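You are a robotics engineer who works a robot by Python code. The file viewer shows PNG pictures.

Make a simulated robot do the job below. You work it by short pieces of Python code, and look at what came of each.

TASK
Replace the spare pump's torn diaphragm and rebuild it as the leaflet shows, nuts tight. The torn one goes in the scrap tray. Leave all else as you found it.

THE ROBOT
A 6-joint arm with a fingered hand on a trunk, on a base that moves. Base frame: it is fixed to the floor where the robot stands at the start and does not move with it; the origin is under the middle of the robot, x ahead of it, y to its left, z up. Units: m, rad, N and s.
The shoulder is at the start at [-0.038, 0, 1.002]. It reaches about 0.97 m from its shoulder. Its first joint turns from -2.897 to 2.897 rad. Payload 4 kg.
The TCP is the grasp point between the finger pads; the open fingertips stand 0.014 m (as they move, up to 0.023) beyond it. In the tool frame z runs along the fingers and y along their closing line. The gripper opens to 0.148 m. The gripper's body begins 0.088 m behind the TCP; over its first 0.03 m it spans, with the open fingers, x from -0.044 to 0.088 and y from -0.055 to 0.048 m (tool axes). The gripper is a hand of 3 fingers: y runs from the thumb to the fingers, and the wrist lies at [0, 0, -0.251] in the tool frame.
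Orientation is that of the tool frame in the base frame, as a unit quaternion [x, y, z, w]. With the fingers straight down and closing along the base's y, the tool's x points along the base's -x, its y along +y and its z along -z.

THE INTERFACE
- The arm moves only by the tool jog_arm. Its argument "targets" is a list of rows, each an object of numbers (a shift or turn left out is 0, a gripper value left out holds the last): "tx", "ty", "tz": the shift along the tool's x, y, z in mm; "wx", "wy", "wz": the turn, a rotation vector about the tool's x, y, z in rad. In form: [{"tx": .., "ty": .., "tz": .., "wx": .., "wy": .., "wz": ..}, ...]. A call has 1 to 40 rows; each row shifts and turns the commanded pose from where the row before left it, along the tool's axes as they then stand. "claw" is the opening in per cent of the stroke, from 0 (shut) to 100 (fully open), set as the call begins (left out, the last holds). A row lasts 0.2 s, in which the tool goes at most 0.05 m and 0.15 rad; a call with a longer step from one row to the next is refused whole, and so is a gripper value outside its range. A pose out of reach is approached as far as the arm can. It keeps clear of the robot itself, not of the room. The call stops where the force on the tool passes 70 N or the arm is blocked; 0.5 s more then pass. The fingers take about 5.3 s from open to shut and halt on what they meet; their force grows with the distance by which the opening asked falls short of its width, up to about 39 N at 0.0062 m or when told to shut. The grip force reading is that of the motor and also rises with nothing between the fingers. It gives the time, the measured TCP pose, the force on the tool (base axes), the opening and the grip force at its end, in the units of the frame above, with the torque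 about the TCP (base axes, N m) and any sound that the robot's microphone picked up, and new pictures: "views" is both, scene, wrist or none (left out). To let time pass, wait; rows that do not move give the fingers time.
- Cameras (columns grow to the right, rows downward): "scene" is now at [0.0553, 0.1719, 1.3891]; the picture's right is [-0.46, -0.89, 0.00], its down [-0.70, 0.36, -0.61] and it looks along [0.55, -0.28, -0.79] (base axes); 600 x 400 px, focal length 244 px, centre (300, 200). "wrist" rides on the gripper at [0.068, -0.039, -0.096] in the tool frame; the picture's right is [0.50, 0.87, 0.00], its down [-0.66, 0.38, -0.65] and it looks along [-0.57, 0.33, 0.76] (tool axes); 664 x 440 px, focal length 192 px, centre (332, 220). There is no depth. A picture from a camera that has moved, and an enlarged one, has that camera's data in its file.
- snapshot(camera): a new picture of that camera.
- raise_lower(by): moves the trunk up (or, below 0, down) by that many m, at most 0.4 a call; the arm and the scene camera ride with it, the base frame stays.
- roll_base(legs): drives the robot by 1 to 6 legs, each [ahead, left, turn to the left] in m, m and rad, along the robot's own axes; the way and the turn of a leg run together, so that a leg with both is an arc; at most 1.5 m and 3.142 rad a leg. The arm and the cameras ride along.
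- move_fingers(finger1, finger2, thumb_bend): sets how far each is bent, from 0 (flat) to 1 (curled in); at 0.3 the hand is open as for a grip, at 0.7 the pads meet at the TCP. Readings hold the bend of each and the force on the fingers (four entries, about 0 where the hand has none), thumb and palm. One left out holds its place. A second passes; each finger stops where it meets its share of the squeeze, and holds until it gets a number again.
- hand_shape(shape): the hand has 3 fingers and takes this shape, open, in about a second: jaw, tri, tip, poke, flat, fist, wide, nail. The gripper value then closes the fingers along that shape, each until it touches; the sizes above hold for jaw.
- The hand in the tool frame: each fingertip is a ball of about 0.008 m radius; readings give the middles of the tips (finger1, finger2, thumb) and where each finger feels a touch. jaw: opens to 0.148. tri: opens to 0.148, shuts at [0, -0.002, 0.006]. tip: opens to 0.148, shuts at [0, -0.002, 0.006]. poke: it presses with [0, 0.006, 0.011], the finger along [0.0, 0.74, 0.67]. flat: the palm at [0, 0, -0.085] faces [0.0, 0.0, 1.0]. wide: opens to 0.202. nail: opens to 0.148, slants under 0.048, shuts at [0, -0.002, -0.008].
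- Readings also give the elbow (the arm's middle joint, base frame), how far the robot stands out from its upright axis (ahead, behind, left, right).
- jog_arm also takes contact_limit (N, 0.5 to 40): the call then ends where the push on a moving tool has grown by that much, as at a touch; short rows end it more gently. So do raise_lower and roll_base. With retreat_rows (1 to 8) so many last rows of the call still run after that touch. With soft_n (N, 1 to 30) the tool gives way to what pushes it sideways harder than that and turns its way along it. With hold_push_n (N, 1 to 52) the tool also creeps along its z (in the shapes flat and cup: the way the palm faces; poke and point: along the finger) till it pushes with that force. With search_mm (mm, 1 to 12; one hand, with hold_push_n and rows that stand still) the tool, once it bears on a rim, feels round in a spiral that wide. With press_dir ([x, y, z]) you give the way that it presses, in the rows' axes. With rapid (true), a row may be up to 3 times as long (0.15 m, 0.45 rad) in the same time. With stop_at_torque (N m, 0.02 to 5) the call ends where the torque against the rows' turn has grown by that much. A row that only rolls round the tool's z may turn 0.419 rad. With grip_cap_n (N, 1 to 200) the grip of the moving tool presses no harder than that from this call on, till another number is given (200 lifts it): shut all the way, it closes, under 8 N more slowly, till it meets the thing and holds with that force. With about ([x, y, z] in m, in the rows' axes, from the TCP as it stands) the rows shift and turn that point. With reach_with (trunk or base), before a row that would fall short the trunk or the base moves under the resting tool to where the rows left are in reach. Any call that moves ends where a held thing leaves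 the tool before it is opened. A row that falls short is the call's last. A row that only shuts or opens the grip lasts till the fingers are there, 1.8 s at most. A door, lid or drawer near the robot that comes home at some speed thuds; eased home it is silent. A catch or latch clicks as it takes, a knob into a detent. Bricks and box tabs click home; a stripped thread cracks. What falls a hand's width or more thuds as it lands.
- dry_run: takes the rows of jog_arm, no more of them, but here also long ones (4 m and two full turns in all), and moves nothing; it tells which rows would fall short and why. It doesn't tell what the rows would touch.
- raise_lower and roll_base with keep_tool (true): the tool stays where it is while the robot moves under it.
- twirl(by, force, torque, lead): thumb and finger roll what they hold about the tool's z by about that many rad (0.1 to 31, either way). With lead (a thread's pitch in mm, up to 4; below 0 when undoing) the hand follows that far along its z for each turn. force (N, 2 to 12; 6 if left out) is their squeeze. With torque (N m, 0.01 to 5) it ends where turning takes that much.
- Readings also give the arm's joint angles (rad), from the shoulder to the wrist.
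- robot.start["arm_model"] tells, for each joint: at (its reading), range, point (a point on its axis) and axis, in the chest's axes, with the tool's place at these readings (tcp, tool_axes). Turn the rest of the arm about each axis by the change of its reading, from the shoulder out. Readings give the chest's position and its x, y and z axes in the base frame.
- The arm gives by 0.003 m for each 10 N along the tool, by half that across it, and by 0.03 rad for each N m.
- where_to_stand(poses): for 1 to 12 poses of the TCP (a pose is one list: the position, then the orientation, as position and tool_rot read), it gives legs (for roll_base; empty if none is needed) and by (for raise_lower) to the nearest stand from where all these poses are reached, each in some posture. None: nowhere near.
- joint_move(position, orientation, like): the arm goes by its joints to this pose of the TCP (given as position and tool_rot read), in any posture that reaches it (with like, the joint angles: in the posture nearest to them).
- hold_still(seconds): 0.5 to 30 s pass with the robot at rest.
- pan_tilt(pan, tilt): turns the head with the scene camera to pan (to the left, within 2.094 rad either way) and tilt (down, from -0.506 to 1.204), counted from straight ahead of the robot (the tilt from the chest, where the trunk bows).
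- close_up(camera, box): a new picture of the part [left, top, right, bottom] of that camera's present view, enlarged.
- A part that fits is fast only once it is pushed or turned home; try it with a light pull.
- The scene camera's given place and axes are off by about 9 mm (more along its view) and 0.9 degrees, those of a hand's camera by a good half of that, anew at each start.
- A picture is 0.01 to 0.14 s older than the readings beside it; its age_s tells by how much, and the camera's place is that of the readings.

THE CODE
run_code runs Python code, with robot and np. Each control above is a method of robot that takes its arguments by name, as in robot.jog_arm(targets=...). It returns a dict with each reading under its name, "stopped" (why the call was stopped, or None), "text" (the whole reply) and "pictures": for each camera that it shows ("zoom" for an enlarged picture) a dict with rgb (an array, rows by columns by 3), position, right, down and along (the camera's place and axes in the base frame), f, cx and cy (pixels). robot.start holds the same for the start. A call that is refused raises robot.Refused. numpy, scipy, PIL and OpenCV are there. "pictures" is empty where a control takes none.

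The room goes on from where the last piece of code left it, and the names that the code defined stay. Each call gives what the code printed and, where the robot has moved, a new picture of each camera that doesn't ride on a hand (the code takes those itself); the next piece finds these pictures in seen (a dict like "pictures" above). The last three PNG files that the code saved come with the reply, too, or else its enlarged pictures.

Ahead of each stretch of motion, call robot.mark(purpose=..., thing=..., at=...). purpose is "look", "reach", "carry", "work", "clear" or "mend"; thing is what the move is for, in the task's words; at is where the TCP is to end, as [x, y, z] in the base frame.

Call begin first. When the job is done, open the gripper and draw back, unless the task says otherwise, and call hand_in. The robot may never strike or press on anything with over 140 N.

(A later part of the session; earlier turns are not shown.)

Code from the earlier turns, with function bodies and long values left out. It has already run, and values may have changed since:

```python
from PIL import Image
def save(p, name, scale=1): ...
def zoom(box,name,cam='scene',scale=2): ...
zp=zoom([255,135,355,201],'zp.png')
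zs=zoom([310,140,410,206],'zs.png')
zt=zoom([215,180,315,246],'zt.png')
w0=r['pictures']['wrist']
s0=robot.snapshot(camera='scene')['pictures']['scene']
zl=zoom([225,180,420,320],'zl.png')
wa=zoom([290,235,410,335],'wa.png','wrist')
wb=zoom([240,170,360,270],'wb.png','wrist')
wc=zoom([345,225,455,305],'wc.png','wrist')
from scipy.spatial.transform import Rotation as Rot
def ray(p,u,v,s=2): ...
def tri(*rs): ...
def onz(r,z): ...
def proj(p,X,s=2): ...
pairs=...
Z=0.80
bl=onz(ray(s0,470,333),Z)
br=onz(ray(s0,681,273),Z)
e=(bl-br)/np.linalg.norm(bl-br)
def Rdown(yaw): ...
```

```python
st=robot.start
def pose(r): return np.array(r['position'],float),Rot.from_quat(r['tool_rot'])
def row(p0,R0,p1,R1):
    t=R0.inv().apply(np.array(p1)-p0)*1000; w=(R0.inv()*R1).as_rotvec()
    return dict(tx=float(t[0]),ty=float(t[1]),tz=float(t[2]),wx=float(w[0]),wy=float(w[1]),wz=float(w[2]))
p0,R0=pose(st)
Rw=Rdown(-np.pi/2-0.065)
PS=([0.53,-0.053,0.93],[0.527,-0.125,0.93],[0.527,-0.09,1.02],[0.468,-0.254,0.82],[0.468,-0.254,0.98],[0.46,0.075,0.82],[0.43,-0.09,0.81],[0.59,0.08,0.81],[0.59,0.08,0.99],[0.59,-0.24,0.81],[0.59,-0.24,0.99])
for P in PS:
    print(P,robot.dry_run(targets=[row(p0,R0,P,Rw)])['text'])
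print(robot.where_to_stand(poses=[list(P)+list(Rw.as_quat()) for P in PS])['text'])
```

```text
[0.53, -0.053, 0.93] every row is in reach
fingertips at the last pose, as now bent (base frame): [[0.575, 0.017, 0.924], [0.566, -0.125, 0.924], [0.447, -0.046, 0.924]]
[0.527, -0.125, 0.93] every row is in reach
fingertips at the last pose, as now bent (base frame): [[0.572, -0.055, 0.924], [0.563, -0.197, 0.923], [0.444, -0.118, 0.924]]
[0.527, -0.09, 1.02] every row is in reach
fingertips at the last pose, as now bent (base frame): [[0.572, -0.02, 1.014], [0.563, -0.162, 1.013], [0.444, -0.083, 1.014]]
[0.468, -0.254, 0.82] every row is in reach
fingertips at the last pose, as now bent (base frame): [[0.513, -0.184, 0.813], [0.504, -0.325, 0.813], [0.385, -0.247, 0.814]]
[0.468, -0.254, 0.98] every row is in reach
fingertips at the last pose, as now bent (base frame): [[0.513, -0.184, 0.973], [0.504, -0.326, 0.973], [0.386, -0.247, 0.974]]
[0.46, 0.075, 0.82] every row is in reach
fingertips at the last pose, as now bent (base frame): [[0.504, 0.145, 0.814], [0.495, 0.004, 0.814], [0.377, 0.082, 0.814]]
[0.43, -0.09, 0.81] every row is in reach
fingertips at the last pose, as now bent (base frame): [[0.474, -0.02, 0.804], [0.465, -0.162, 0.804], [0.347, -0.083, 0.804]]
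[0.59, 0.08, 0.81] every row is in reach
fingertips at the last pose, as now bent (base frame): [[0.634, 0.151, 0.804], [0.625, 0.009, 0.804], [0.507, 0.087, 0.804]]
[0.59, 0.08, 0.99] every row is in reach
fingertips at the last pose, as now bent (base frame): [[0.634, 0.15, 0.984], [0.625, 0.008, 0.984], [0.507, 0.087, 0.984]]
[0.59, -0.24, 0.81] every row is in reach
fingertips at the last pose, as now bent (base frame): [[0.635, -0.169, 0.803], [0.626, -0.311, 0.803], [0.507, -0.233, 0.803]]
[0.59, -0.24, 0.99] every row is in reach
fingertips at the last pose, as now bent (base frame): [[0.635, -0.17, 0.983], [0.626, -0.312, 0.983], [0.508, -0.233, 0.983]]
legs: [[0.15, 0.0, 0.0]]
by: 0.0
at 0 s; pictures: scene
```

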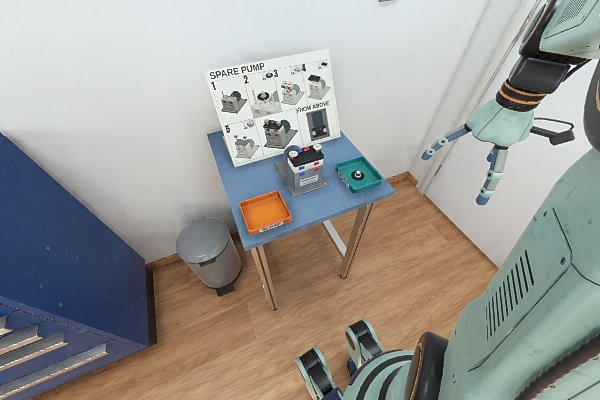

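```python
from scipy.spatial.transform import Slerp
def Raz(az): return Rdown(np.radians(az-90))
def azof(R): y=R.apply([0,1,0]); return np.degrees(np.arctan2(y[1],y[0]))
last=dict(st); LOG=[]
def brief(r):
    p,R=pose(r)
    print('t',r['t'],'p',p,'az %.1f'%azof(R),'zax',R.apply([0,0,1])[:2],'F',r['force'],'M',r['moment'],'w',r['grip_width'],'gf',r['grip_force'],'ff',r['finger forces'],'stop',r['stopped'], ('SOUND '+str(r.get('sound'))) if r.get('sound') else '')
def jog(rows,quiet=False,**kw):
    global last
    r=robot.jog_arm(targets=rows,**kw); last=r; LOG.append({k:v for k,v in r.items() if k!='pictures'})
    if not quiet: brief(r)
    return r
def path_rows(p0,R0,pts,R1=None,step=0.035,rstep=0.12,blend=0.03,nmin=1,ease=True,rspan=(0,1)):
    P=[np.array(p0,float)]+[np.array(q,float) for q in pts]
    D=[P[0]]
    for i in range(1,len(P)-1):
        a,b,c=P[i-1],P[i],P[i+1]; la=np.linalg.norm(b-a); lc=np.linalg.norm(c-b)
        k=min(blend,la/2,lc/2); s=b+(a-b)/la*k; e=b+(c-b)/lc*k
        for t in np.linspace(0,1,9): D.append((1-t)**2*s+2*t*(1-t)*b+t*t*e)
    D.append(P[-1]); D=np.array(D); S=np.r_[0,np.cumsum(np.linalg.norm(np.diff(D,axis=0),axis=1))]
    if R1 is None: R1=R0
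    ang=(R0.inv()*R1).magnitude()/(rspan[1]-rspan[0]); k=1.35 if ease else 1
    n=int(max(nmin,np.ceil(S[-1]*k/step),np.ceil(ang*k/rstep)))
    ts=np.linspace(0,1,n+1)
    if ease: ts=0.3*ts+0.7*(3*ts**2-2*ts**3)
    sl=Slerp([0,1],Rot.concatenate([R0,R1]))
    Q=[np.array([np.interp(t*S[-1],S,D[:,j]) for j in range(3)]) for t in ts]
    RR=[sl(float(np.clip((t-rspan[0])/(rspan[1]-rspan[0]),0,1))) for t in ts]
    return [row(Q[i],RR[i],Q[i+1],RR[i+1]) for i in range(n)]
def go(pts,R1=None,step=0.035,rstep=0.12,blend=0.03,nmin=1,ease=True,rspan=(0,1),extra=0,**kw):
    p0,R0=pose(last)
    return jog(path_rows(p0,R0,pts,R1,step,rstep,blend,nmin,ease,rspan)+[{}]*extra,**kw)
def shot(cam,name=None,box=None,scale=2):
    r=robot.snapshot(camera=cam) if box is None else robot.close_up(camera=cam,box=[float(b) for b in box])
    p=dict(r['pictures'][cam if box is None else 'zoom']); p['cam']=cam; p['tcp']=pose(last); p['tips']=np.array(last['fingertips'])
    if name: save(p,name,scale)
    return p
def zat(cam,X,half,name=None,scale=2):
    f=shot(cam); u,v=proj(f,X,1); H,W=f['rgb'].shape[:2]; hv=half*H/W
    u=np.clip(u,half,W-half); v=np.clip(v,hv,H-hv)
    return shot(cam,name,[u-half,v-hv,u+half,v+hv],scale)
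for p in (s0,zp,zs,zt,zl): p['cam']='scene'; p['tcp']=pose(st); p['tips']=np.array(st['fingertips'])
for p in (w0,wa,wb,wc): p['cam']='wrist'; p['tcp']=pose(st); p['tips']=np.array(st['fingertips'])
sf0=shot('scene','sf0.png',[410,135,520,208])
robot.mark(purpose='reach',thing='right nut',at=[0.525,-0.126,0.94])
last=robot.hand_shape(shape='tip'); brief(last)
r=go([[0.42,-0.19,1.012]],Raz(48),claw=55,nmin=10)
w1=shot('wrist','w1.png')
w1a=zat('wrist',[0.52,-0.088,0.87],100,'w1a.png')
print(r['text'])
```

```text
t 0.9 p [ 0.2315 -0.308   1.0287] az 89.9 zax [ 0.002 -0.002] F [0.1, -0.8, 0.4] M [-0.02, 0.01, -0.03] w 0.1478 gf 0.0 ff [0.0, 0.1, 0.1, 0.1, 0.0, 0.0] stop None 
t 3.4 p [ 0.419  -0.1899  1.0117] az 48.2 zax [-0.0063  0.0003] F [0.4, -0.3, 0.2] M [-0.03, -0.01, 0.01] w 0.0812 gf 0.0 ff [0.0, 0.0, 0.1, 0.0, 0.1, 0.1] stop None 
t: 3.4
position: [0.419, -0.1899, 1.0117]
tool_rot: [0.357, 0.934, -0.001, -0.003]
force: [0.4, -0.3, 0.2]
moment: [-0.03, -0.01, 0.01]
grip_width: 0.0812
grip_force: 0.0
shape: tip
bend: [0.48, 0.48, 0.48]
finger forces: [0.0, 0.0, 0.1, 0.0, 0.1, 0.1]
fingertips: [[0.0427, 0.0243, 0.006], [-0.0421, 0.024, 0.007], [0.0001, -0.0495, 0.0062]]
joint angles: [0.449, 0.155, 0.0, 1.578, 0.089, 1.237, -1.312]
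elbow: [0.1186, -0.0408, 1.3397]
joints allow a turn about the tool's z of: [4.189, -1.571]
trunk travel left (down, up): [-0.151, 0.166]
robot x, y, heading: [0.0016, 0.0011, 0.0]
stands out: [0.498, 0.316, 0.356, 0.26]
chest position: [-0.0676, -0.0004, 1.0083]
chest axes: [[0.9807, 0.0, -0.1955], [0.0, 1.0, 0.0001], [0.1955, -0.0001, 0.9807]]
head pan, tilt: [-0.478, 0.909]
at 3 s; pictures: scene, sf0.png, w1.png, w1a.png
```

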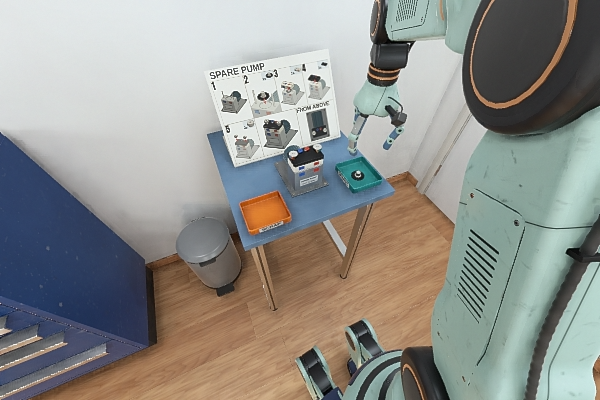

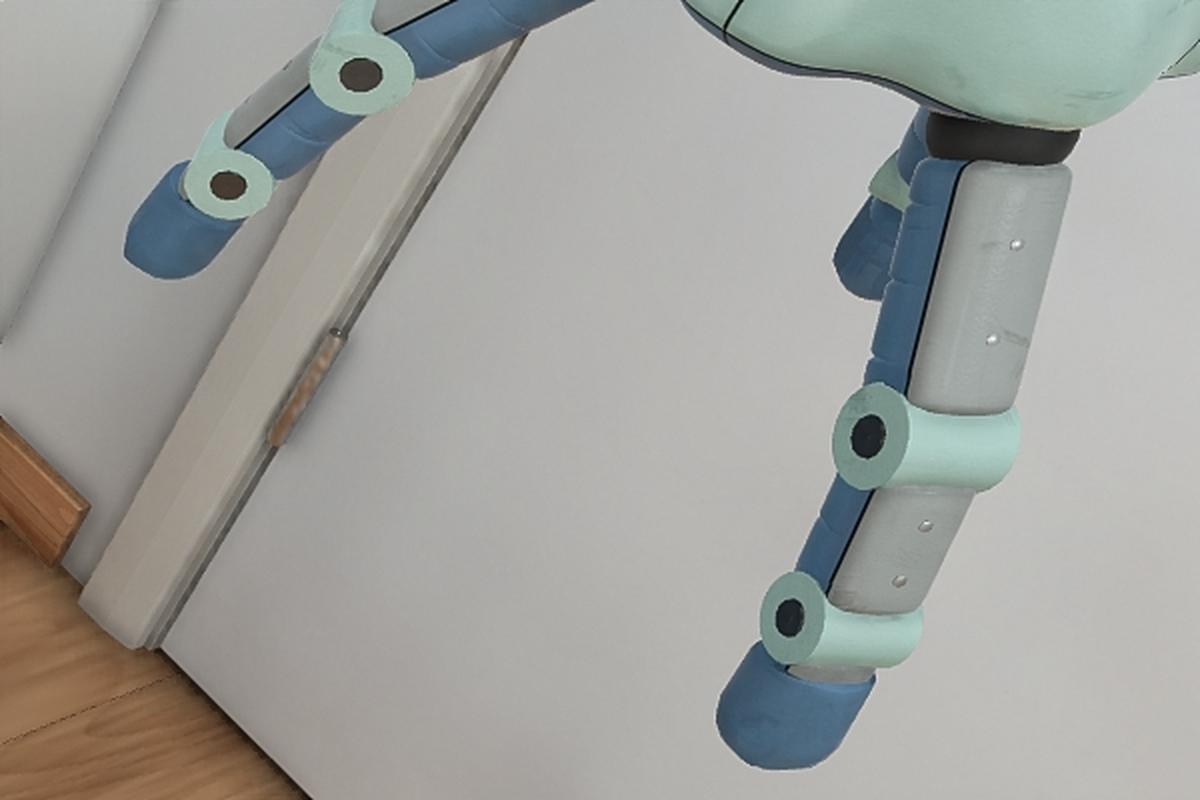

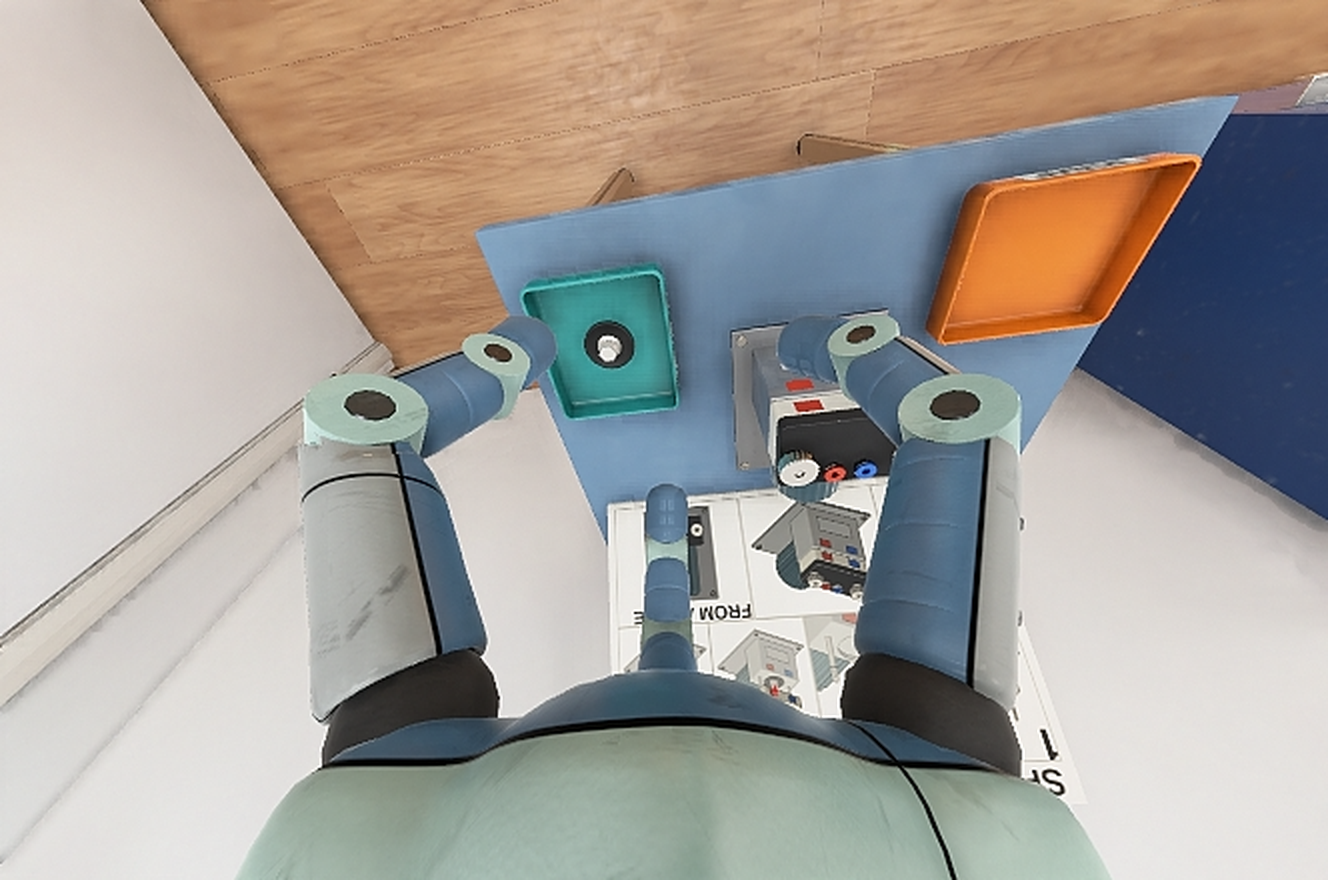

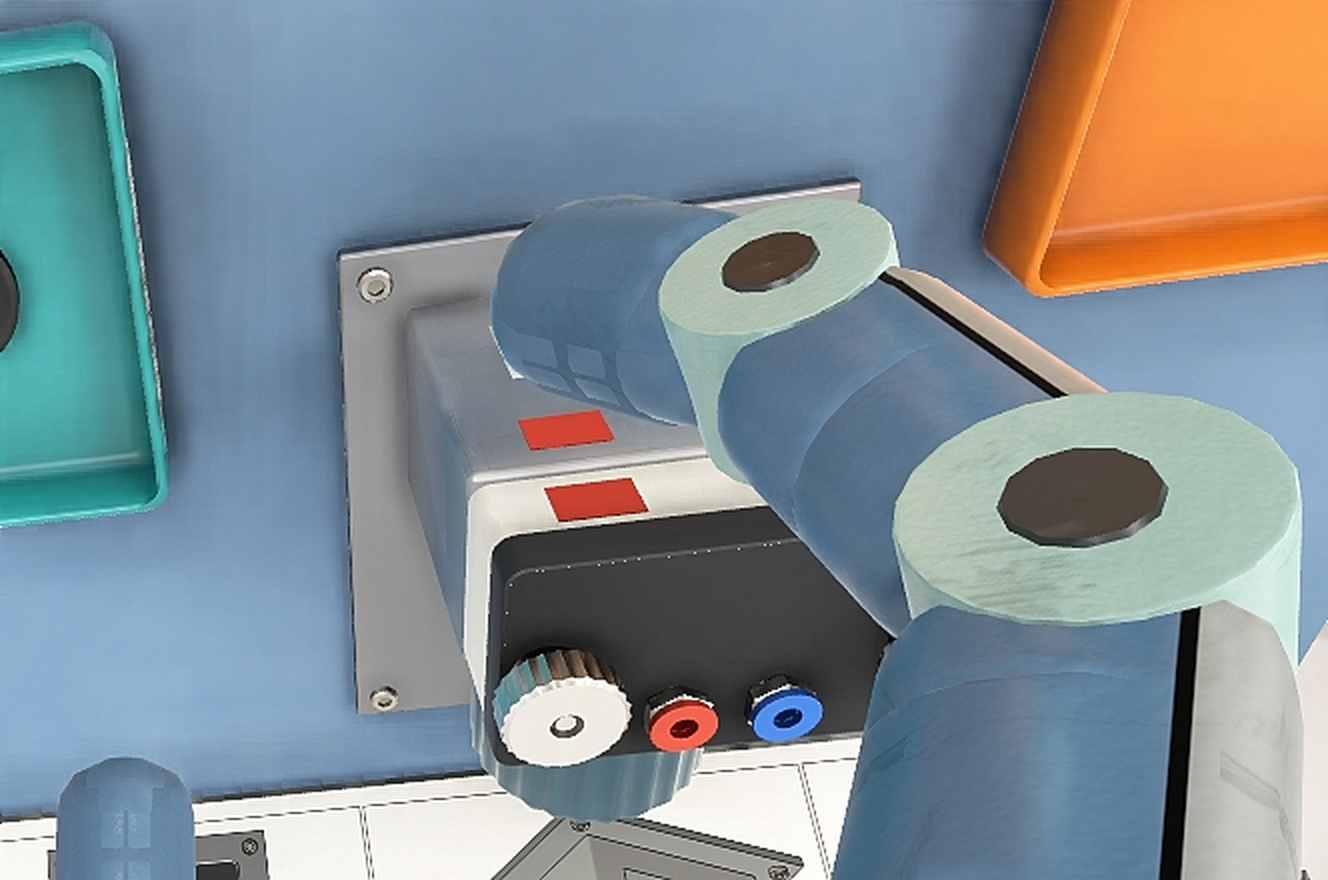

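```python
w1b=zat('wrist',[0.45,-0.254,0.81],85,'w1b.png')
s1=zat('scene',pose(last)[0],50)
r=go([[0.505,-0.134,0.985]],Raz(27),claw=42,nmin=5)
w2=shot('wrist','w2.png')
w2a=zat('wrist',[0.52,-0.088,0.88],120,'w2a.png')
s2=zat('scene',[0.51,-0.11,0.96],50)
print(r['fingertips'])
```

```text
t 4.8 p [ 0.505  -0.1347  0.9861] az 27.1 zax [-0.0007  0.0027] F [0.2, 1.0, 0.4] M [0.01, 0.0, 0.0] w 0.0624 gf 0.0 ff [0.0, 0.0, 0.1, 0.1, 0.0, 0.0] stop None 
[[0.0331, 0.0202, 0.0065], [-0.0345, 0.0203, 0.0064], [-0.0004, -0.0388, 0.0059]]
at 5 s; pictures: scene, w1b.png, w2.png, w2a.png
```

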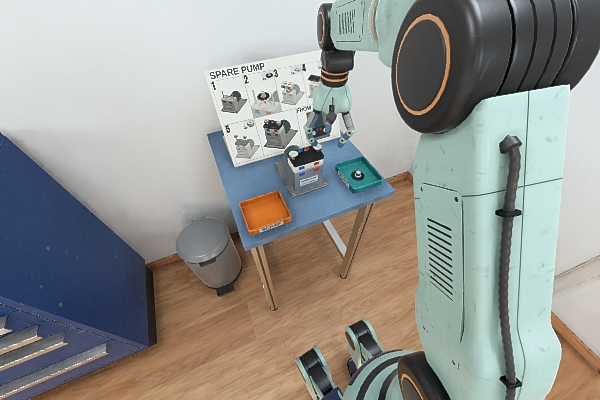

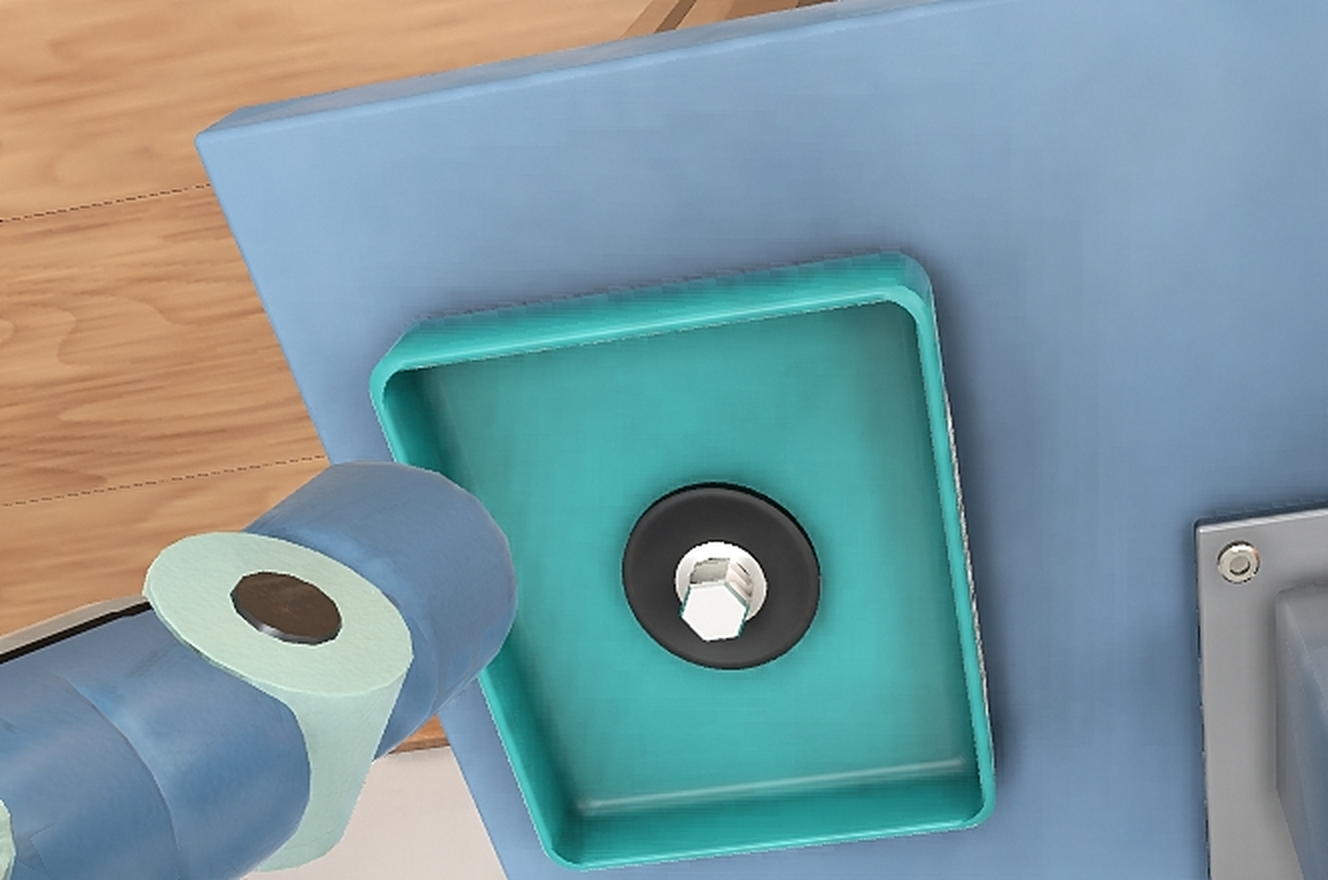

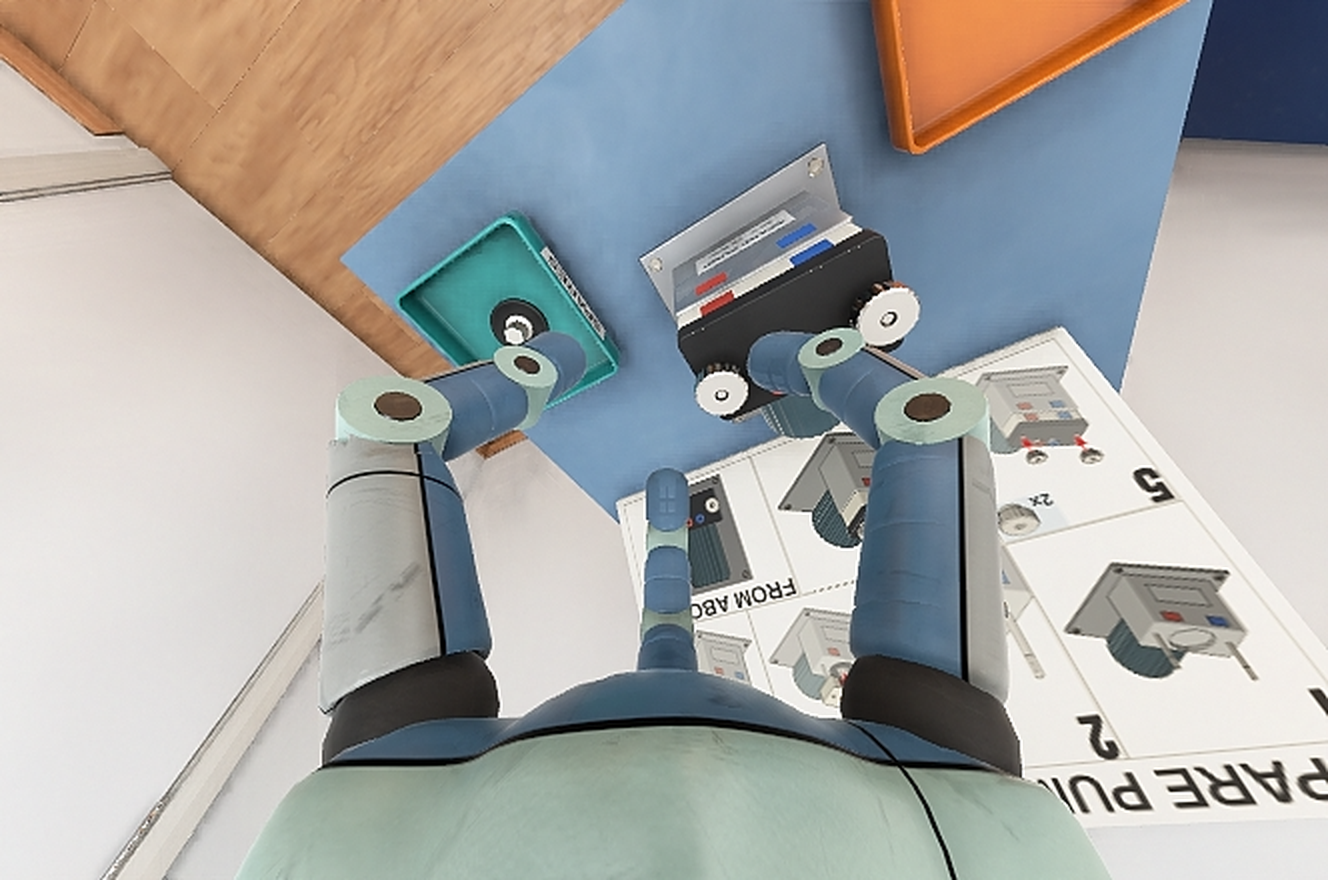

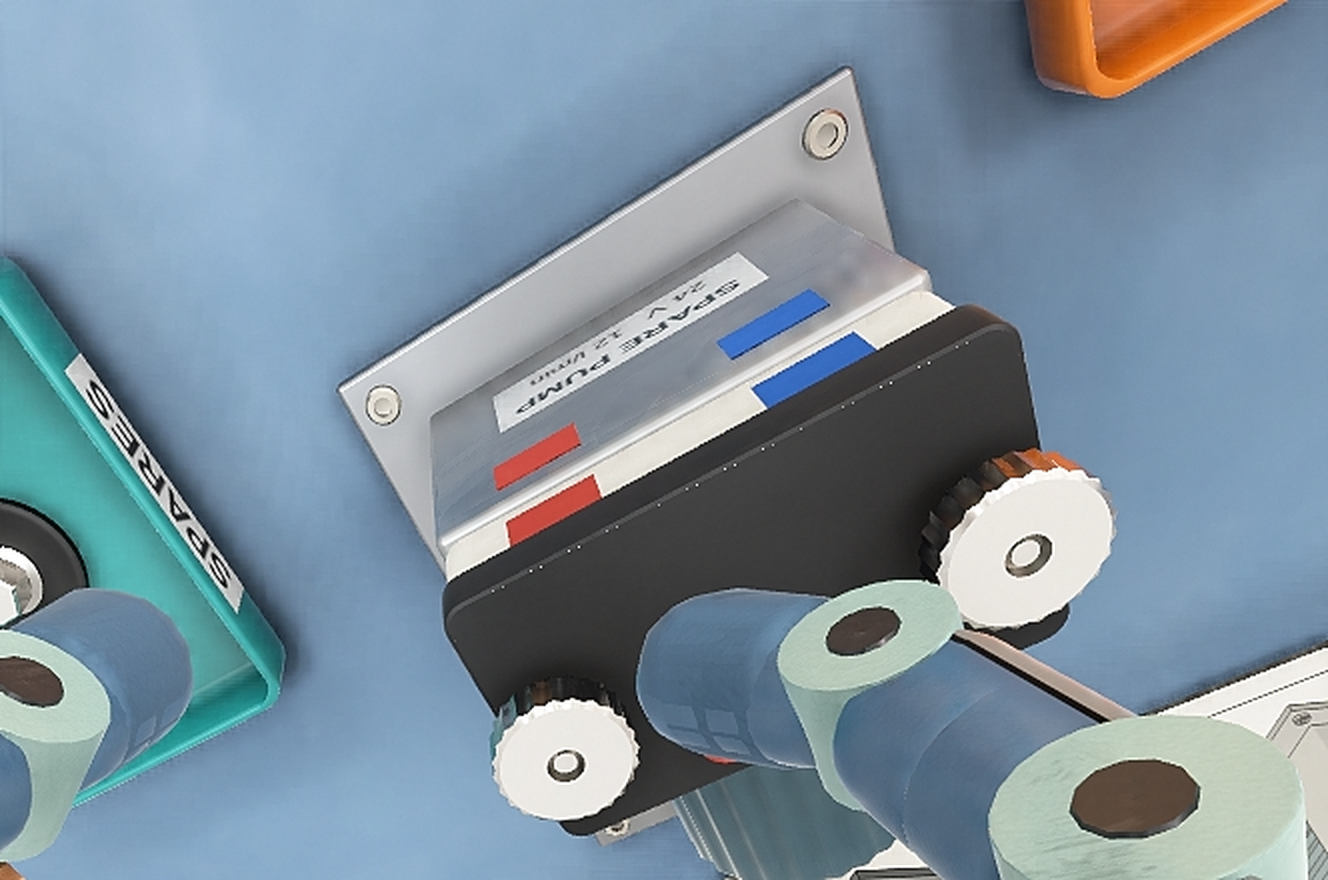

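```python
w2b=shot('wrist','w2b.png',[160,95,330,208])
w2c=shot('wrist','w2c.png',[232,140,432,273])
save(s2,'s2.png',2)
for p in (w2c,s2):
    P,R=p['tcp']; print([proj(p,P+R.apply(t)) for t in p['tips']])
P,R=sf0['tcp']; print([proj(sf0,P+R.apply(t)) for t in sf0['tips']])
for p in (w0,w1,w2):
    P,R=p['tcp']; print(R.inv().apply(p['position']-P),R.inv().apply(p['along']),R.inv().apply(p['right']))
print(s2['position'],s2['along'])
```

```text
[array([1039.4179,  285.8072]), array([673.463 , 706.5761]), array([305.5346, 285.33  ])]
[array([554.1837, 352.6048]), array([716.7935, 202.1569]), array([864.0895, 371.4086])]
[array([737.094, 668.118]), array([144.4073, 187.6618]), array([856.2554, 208.3838])]
[ 0.0692 -0.0394 -0.0981] [-0.564   0.3301  0.7569] [ 0.5033  0.8641 -0.0019]
[ 0.0659 -0.04   -0.0976] [-0.566   0.3292  0.7558] [ 0.5012  0.8653 -0.0017]
[ 0.0677 -0.0399 -0.0971] [-0.5674  0.3273  0.7557] [ 0.4991  0.8666 -0.0006]
[0.0557 0.1719 1.3891] [ 0.5455 -0.2824 -0.7891]
at 5 s; pictures: w2b.png, w2c.png, s2.png
```

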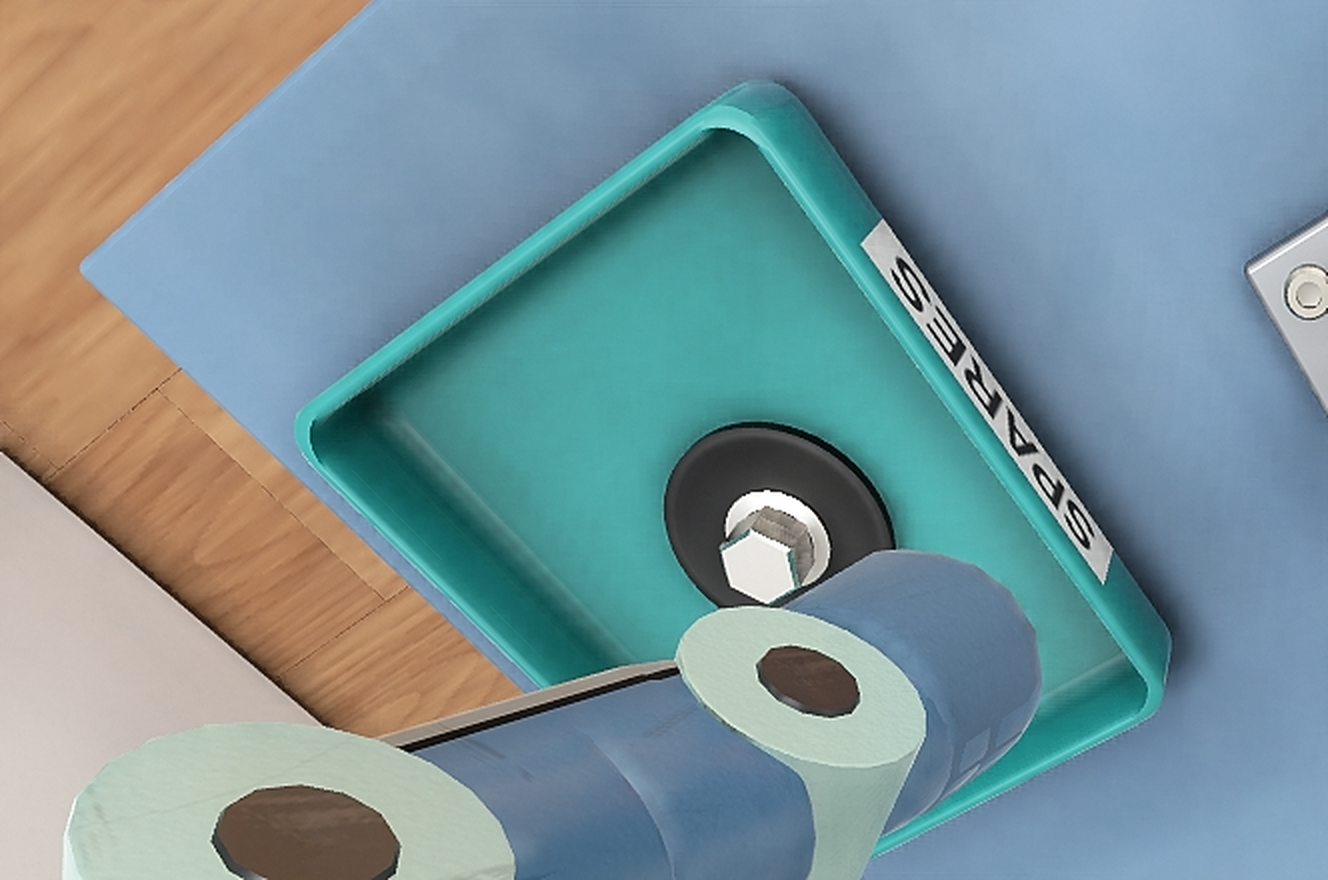

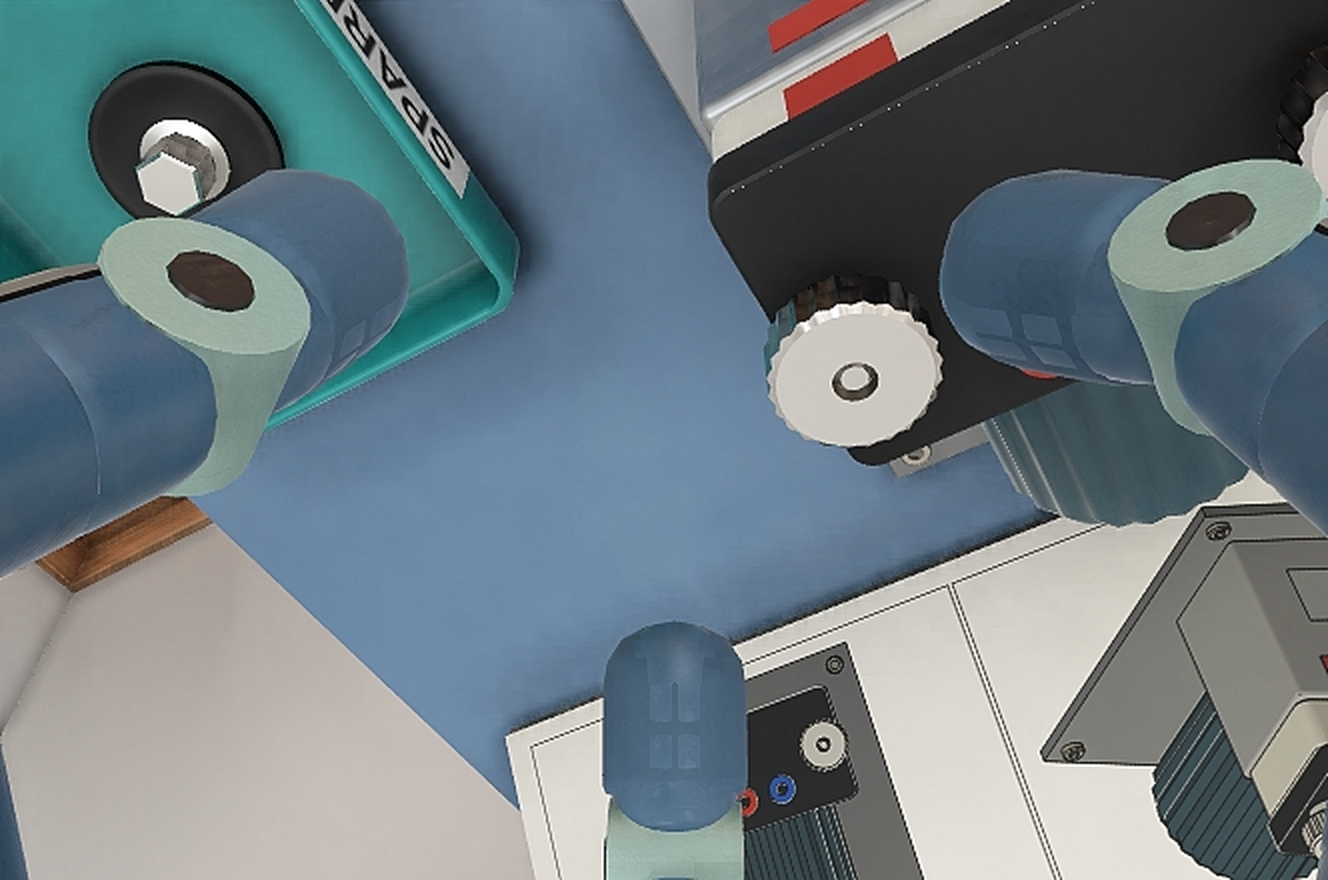

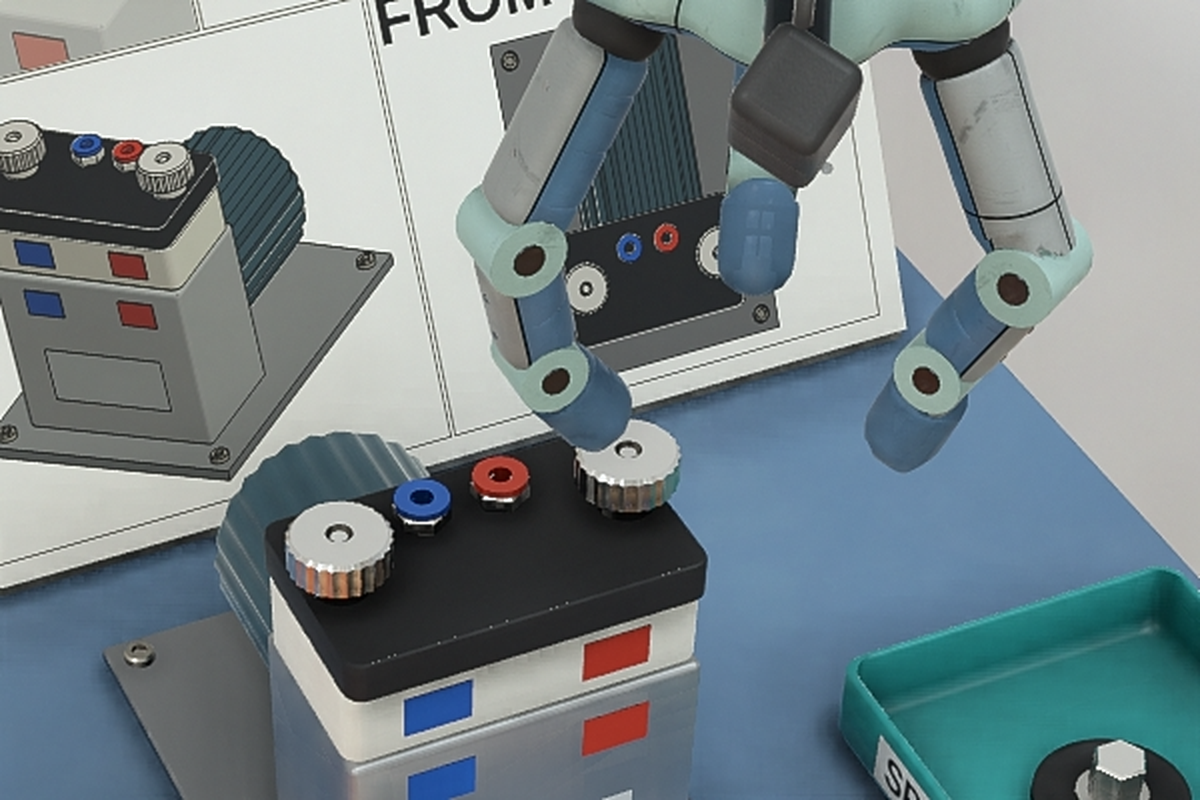

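```python
from scipy.optimize import least_squares
OBS={
'screwFR':[(zp,844,578),(wa,540,167),(w1a,374,286),(w2a,382,406)],
'screwFL':[(zp,463,707),(wa,828,290),(w2a,827,133)],
'screwBR':[(wa,296,402),(w1a,384,700),(w2c,917,455)],
'plateFR':[(zp,886,599),(wa,534,135),(w1a,339,254),(w2a,338,389)],
'plateFL':[(zp,447,747),(wa,863,277),(w1a,860,181),(w2a,850,66)],
'nutL':[(zp,461,226),(wa,759,727),(w2a,1027,555)],
'nutR':[(zp,750,142),(w1a,567,725),(w2a,566,765)],
'blueport':[(zp,544,189),(wa,647,689),(w1a,788,717)],
'redport':[(zp,622,166),(w1a,684,727)],
'lab_tl':[(zp,542,550),(wa,764,388),(w2a,769,276)],
'lab_bl':[(zp,543,620),(wa,756,316),(w2a,739,252)],
'lab_br':[(zp,750,550),(wa,599,253),(w2a,494,396)],
'lab_tr':[(zp,754,482),(w1a,512,378),(w2a,501,433)],
'blue_lo_tl':[(zp,530,468),(wa,784,485),(w2a,830,305)],
'blue_lo_br':[(zp,597,482),(wa,732,427),(w2a,717,342)],
'blue_hi_bl':[(zp,528,429),(wa,787,529),(w2a,856,332)],
'red_lo_tr':[(zp,770,393),(w1a,530,450),(w2a,499,491)],
'red_lo_bl':[(zp,704,448),(wa,648,398),(w1a,598,410),(w2a,575,424)],
'red_hi_br':[(zp,771,353),(w1a,544,488),(w2a,506,522)],
'red_hi_bl':[(zp,705,374),(wa,650,480),(w1a,632,478),(w2a,594,474)],
'hex':[(zs,582,391),(wb,648,604),(w1b,714,612),(w2b,757,568)],
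'tableFR':[(zs,1022,607),(wb,549,141),(w1b,196,137),(w2b,80,268)],
'scrap_tr':[(zt,818,494),(wc,797,428)],
'scrap_tl':[(zt,530,597),(wc,988,520)],
'tableFL':[(zl,152,384),(wc,1140,457),(w1,1239,96)],
'leafBR':[(zp,1027,21),(w0,499,539),(w1,608,504),(w2c,506,736)],
'leafBL':[(s0,470,333),(w2,1061,327)],
'sp_lab1':[(zs,470,538),(w2b,861,243)],
'sp_lab2':[(zs,341,367),(w2b,1104,584)],
}
# label ends: check which end is which below
OBS['sp_lab1']=[(zs,470,538),(w2b,861,243)]
TIPOBS=[(s2,0,597,413),(s2,1,757,257),(s2,2,905,433),(sf0,0,775,712),(sf0,1,168,236),(w2c,0,1040,277),(w2c,1,675,692),(w2c,2,308,273)]
CAL={'scene':np.zeros(6),'wrist':np.zeros(6)}
def cor(p,c=None):
    c=CAL[p['cam']] if c is None else c
    M=np.array([p['right'],p['down'],p['along']]).T; M=Rot.from_matrix(M).as_matrix()
    M2=M@Rot.from_rotvec(c[3:]).as_matrix()
    return dict(position=np.array(p['position'])+M@c[:3],right=M2[:,0],down=M2[:,1],along=M2[:,2],f=p['f'],cx=p['cx'],cy=p['cy'])
def BA(verbose=True,wt=0.25):
    names=list(OBS); X0=np.array([tri(*[ray(cor(p),u,v) for p,u,v in OBS[n]])[0] for n in names])
    def res(x,show=False):
        C={'scene':x[:6],'wrist':x[6:12]}; X=x[12:].reshape(-1,3); out=[]; cache={}
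        def cc(p):
            if id(p) not in cache: cache[id(p)]=cor(p,C[p['cam']])
            return cache[id(p)]
        for n,Xi in zip(names,X):
            e=[(proj(cc(p),Xi)-[u,v]) for p,u,v in OBS[n]]; out+=list(np.ravel(e)/1.5)
            if show: print(n,Xi,np.round(np.ravel(e),1))
        for p,i,u,v in TIPOBS:
            P,R=p['tcp']; e=proj(cc(p),P+R.apply(p['tips'][i]))-[u,v]; out+=list(e*wt)
            if show: print('tip',i,np.round(e,1))
        out+=list(x[:3]/0.009)+list(x[3:6]/0.016)+list(x[6:9]/0.005)+list(x[9:12]/0.009)
        return np.array(out)
    s=least_squares(res,np.r_[CAL['scene'],CAL['wrist'],X0.ravel()],x_scale=0.001,loss='soft_l1')
    if verbose: res(s.x,True)
    cov=np.linalg.inv(s.jac.T@s.jac); print('scene',s.x[:6],'\nwrist',s.x[6:12],'\nsd',np.sqrt(np.diag(cov))[:15])
    return s.x[:6],s.x[6:12],dict(zip(names,s.x[12:].reshape(-1,3)))
cs,cw,PT=BA()
```

```text
screwFR [ 0.503  -0.1416  0.8067] [ 0.9  0.7 -0.1  1.1 -0.2 -1.6  1.1  1. ]
screwFL [ 0.5095 -0.0294  0.8064] [ 0.6  0.2  0.1 -0.1  0.5  0.3]
screwBR [ 0.6555 -0.1509  0.8072] [ 0.5 -0.3 -0.3  0.7  0.  -0.2]
plateFR [ 0.4938 -0.1493  0.8037] [-0.3 -0.5 -0.8  0.1  0.4 -1.1 -0.1  0.1]
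plateFL [ 0.5017 -0.0208  0.8032] [ 0.4 -0.  -0.4  0.1  0.4 -1.7  0.4  0.9]
nutL [ 0.5439 -0.0495  0.9349] [ 1.8  0.5 -1.1 -0.2  1.3  0.1]
nutR [ 0.5394 -0.1251  0.9351] [ 0.1  0.5  0.5 -0.3 -0.2  0.9]
blueport [ 0.5563 -0.0776  0.9262] [ 0.4  0.4 -1.7 -0.1  1.1  0.1]
redport [ 0.5554 -0.0986  0.926 ] [0.2 0.9 0.1 0.8]
lab_tl [ 0.5155 -0.0558  0.8474] [0.5 0.5 0.3 0.2 0.3 0.4]
lab_bl [ 0.5155 -0.0558  0.8216] [-0.4 -1.3 -0.8 -0.7  0.  -0.9]
lab_br [ 0.5117 -0.1157  0.8224] [-0.8 -0.2  0.7 -0.3 -0.9  0.4]
lab_tr [ 0.5121 -0.1158  0.8477] [-0.5 -0.7 -0.  -1.4 -0.1  0.4]
blue_lo_tl [ 0.5159 -0.0528  0.8779] [ 0.4  0.1 -0.5  0.   0.4 -0.1]
blue_lo_br [ 0.5146 -0.0708  0.8657] [-0.1  0.6 -1.3  0.9 -0.1 -0.4]
blue_hi_bl [ 0.5174 -0.0528  0.8906] [-0.7 -1.7 -1.3 -0.4 -0.2 -1.2]
red_lo_tr [ 0.5122 -0.1186  0.8778] [-0.6 -0.3  0.4 -1.1 -0.6  0.8]
red_lo_bl [ 0.5131 -0.1007  0.8659] [-0.4 -0.6 -0.6 -0.4  1.2 -0.8 -0.6  0.4]
red_hi_br [ 0.5135 -0.1188  0.8904] [-0.9 -0.7  0.2 -1.3 -0.5  0.5]
red_hi_bl [ 0.5146 -0.1006  0.8905] [-0.5 -1.6 -0.3 -0.1  0.  -1.7 -0.   0.1]
hex [ 0.4828 -0.2552  0.8214] [ 0.3 -0.2  2.2  0.5 -3.  -2.3  1.4  1.3]
tableFR [ 0.378  -0.3281  0.7987] [-0.5  1.9  0.8  1.5 -6.  -1.4  0.6  2. ]
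scrap_tr [0.4219 0.0461 0.8201] [-0. -0.  0. -0.]
scrap_tl [0.4262 0.1164 0.8199] [ 0.2  0.6 -0.3  0.6]
tableFL [0.4091 0.1706 0.792 ] [ 0.5  1.4  1.2  0.9 -9.9  1.1]
leafBR [ 0.6892 -0.322   0.8058] [ 0.7 -0.   0.6 -0.2 -0.4  1.   0.7 -0.2]
leafBL [0.7154 0.0964 0.8033] [0.3 0.6 0.1 0.3]
sp_lab1 [ 0.4519 -0.197   0.8205] [-0.6  0.2 -0.4  0.1]
sp_lab2 [ 0.5219 -0.2022  0.8204] [ 0.3 -0.   0.2 -0.1]
tip 0 [-1.8 -4.1]
tip 1 [-2.1  3.9]
tip 2 [-2.7 -5.6]
tip 0 [-0.1  0.2]
tip 1 [8.3 0.4]
tip 0 [-18.9   0.8]
tip 1 [-1.5 -3.5]
tip 2 [9.1 6.7]
scene [-0.0058  0.0018 -0.004   0.0193 -0.0053 -0.0011] 
wrist [ 0.0015  0.0017 -0.005   0.0003 -0.0091  0.0017] 
sd [0.0018 0.0015 0.0012 0.002  0.0025 0.0019 0.0005 0.0004 0.001  0.0011 0.0016 0.0019 0.0006 0.0006 0.0011]
at 5 s; pictures: none, as the robot has not moved
```

```python
CAL['scene'],CAL['wrist']=cs,cw
PYAW=np.radians(-3.4); PC=(PT['nutL']+PT['nutR'])/2; PC[2]=0
RP=Rot.from_euler('z',PYAW)
def loc(X): return RP.inv().apply(np.array(X)-PC)
def wor(x): return PC+RP.apply(x)
def onplane(r,P,n): o,d=r; return o+d*((np.array(P)-o)@n)/(d@n)
def onx(p,u,v,x): return loc(onplane(ray(cor(p),u,v),wor([x,0,0]),RP.apply([1,0,0])))
def ony(p,u,v,y): return loc(onplane(ray(cor(p),u,v),wor([0,y,0]),RP.apply([0,1,0])))
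for x in (-0.026,-0.027,-0.028):
    print(x,'cover top front edge',onx(zp,610,321,x),onx(w2a,695,485,x),onx(w1a,650,556,x),onx(wa,717,598,x))
    print(x,'cover bottom front edge',onx(zp,650,344,x),onx(w2a,680,450,x),onx(w1a,650,519,x),onx(wa,717,558,x))
print('body top',onx(zp,650,406,-0.028),onx(wa,717,485,-0.028),onx(w1a,600,462,-0.028))
print('body edges',onx(zp,476,465,-0.028),onx(zp,821,356,-0.028))
print('nut front top/bottom',onx(zp,480,258,-0.0125),onx(zp,478,288,-0.0125),onx(zp,770,171,-0.0125),onx(zp,767,203,-0.0125))
import cv2
def overlay(p,curves,name,s=2):
    im=cv2.resize(np.ascontiguousarray(p['rgb']).astype(np.uint8),None,fx=s,fy=s,interpolation=cv2.INTER_CUBIC); c=cor(p)
    for cu in curves:
        q=np.array([proj(c,X,s)-0.5 for X in cu]); cv2.polylines(im,[np.round(q*16).astype(np.int32)],False,(0,255,0),1,cv2.LINE_AA,4)
    Image.fromarray(im).save(name)
def circ(C,r,n=40): return [np.array(C)+r*np.array([np.cos(a),np.sin(a),0]) for a in np.linspace(0,2*np.pi,n+1)]
def rrect(a,b,rc,z):
    out=[]
    for k,(sx,sy) in enumerate([(1,1),(-1,1),(-1,-1),(1,-1)]):
        for t in np.linspace(k*np.pi/2,(k+1)*np.pi/2,6): out.append([sx*(a-rc)+rc*np.cos(t),sy*(b-rc)+rc*np.sin(t),z])
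    return np.array(out+[out[0]])
cur=[[wor(q) for q in rrect(0.028,0.049,0.005,z)] for z in (0.917,0.907)]
for n in ('nutL','nutR'): cur+=[circ(PT[n],0.013),circ(PT[n]-[0,0,0.011],0.013)]
for n in ('blueport','redport'): cur+=[circ(PT[n],0.0065)]
overlay(zp,cur,'o1.png');overlay(w2a,cur,'o2.png');overlay(wa,cur,'o3.png')
```

```text
-0.026 cover top front edge [-0.026   0.0112  0.9168] [-0.026  -0.0008  0.915 ] [-0.026  -0.0192  0.9168] [-0.026   0.0055  0.918 ]
-0.026 cover bottom front edge [-0.026   0.0003  0.9054] [-0.026  -0.0001  0.8993] [-0.026  -0.0157  0.9053] [-0.026   0.0067  0.9066]
-0.027 cover top front edge [-0.027   0.0116  0.9178] [-0.027  -0.0009  0.9173] [-0.027  -0.0197  0.918 ] [-0.027   0.0046  0.9186]
-0.027 cover bottom front edge [-0.027   0.0008  0.9064] [-0.027  -0.0003  0.9017] [-0.027  -0.0162  0.9065] [-0.027   0.0059  0.9072]
-0.028 cover top front edge [-0.028   0.0121  0.9188] [-0.028  -0.001   0.9195] [-0.028  -0.0202  0.9192] [-0.028   0.0038  0.9192]
-0.028 cover bottom front edge [-0.028   0.0013  0.9074] [-0.028  -0.0004  0.9041] [-0.028  -0.0167  0.9078] [-0.028   0.005   0.9079]
body top [-0.028   0.0007  0.8867] [-0.028   0.0075  0.8859] [-0.028  -0.0206  0.8865]
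body edges [-0.028   0.0474  0.8851] [-0.028  -0.0468  0.8856]
nut front top/bottom [-0.0125  0.0387  0.9354] [-0.0125  0.0394  0.9264] [-0.0125 -0.037   0.936 ] [-0.0125 -0.0368  0.9262]
at 5 s; pictures: o1.png, o2.png, o3.png
```

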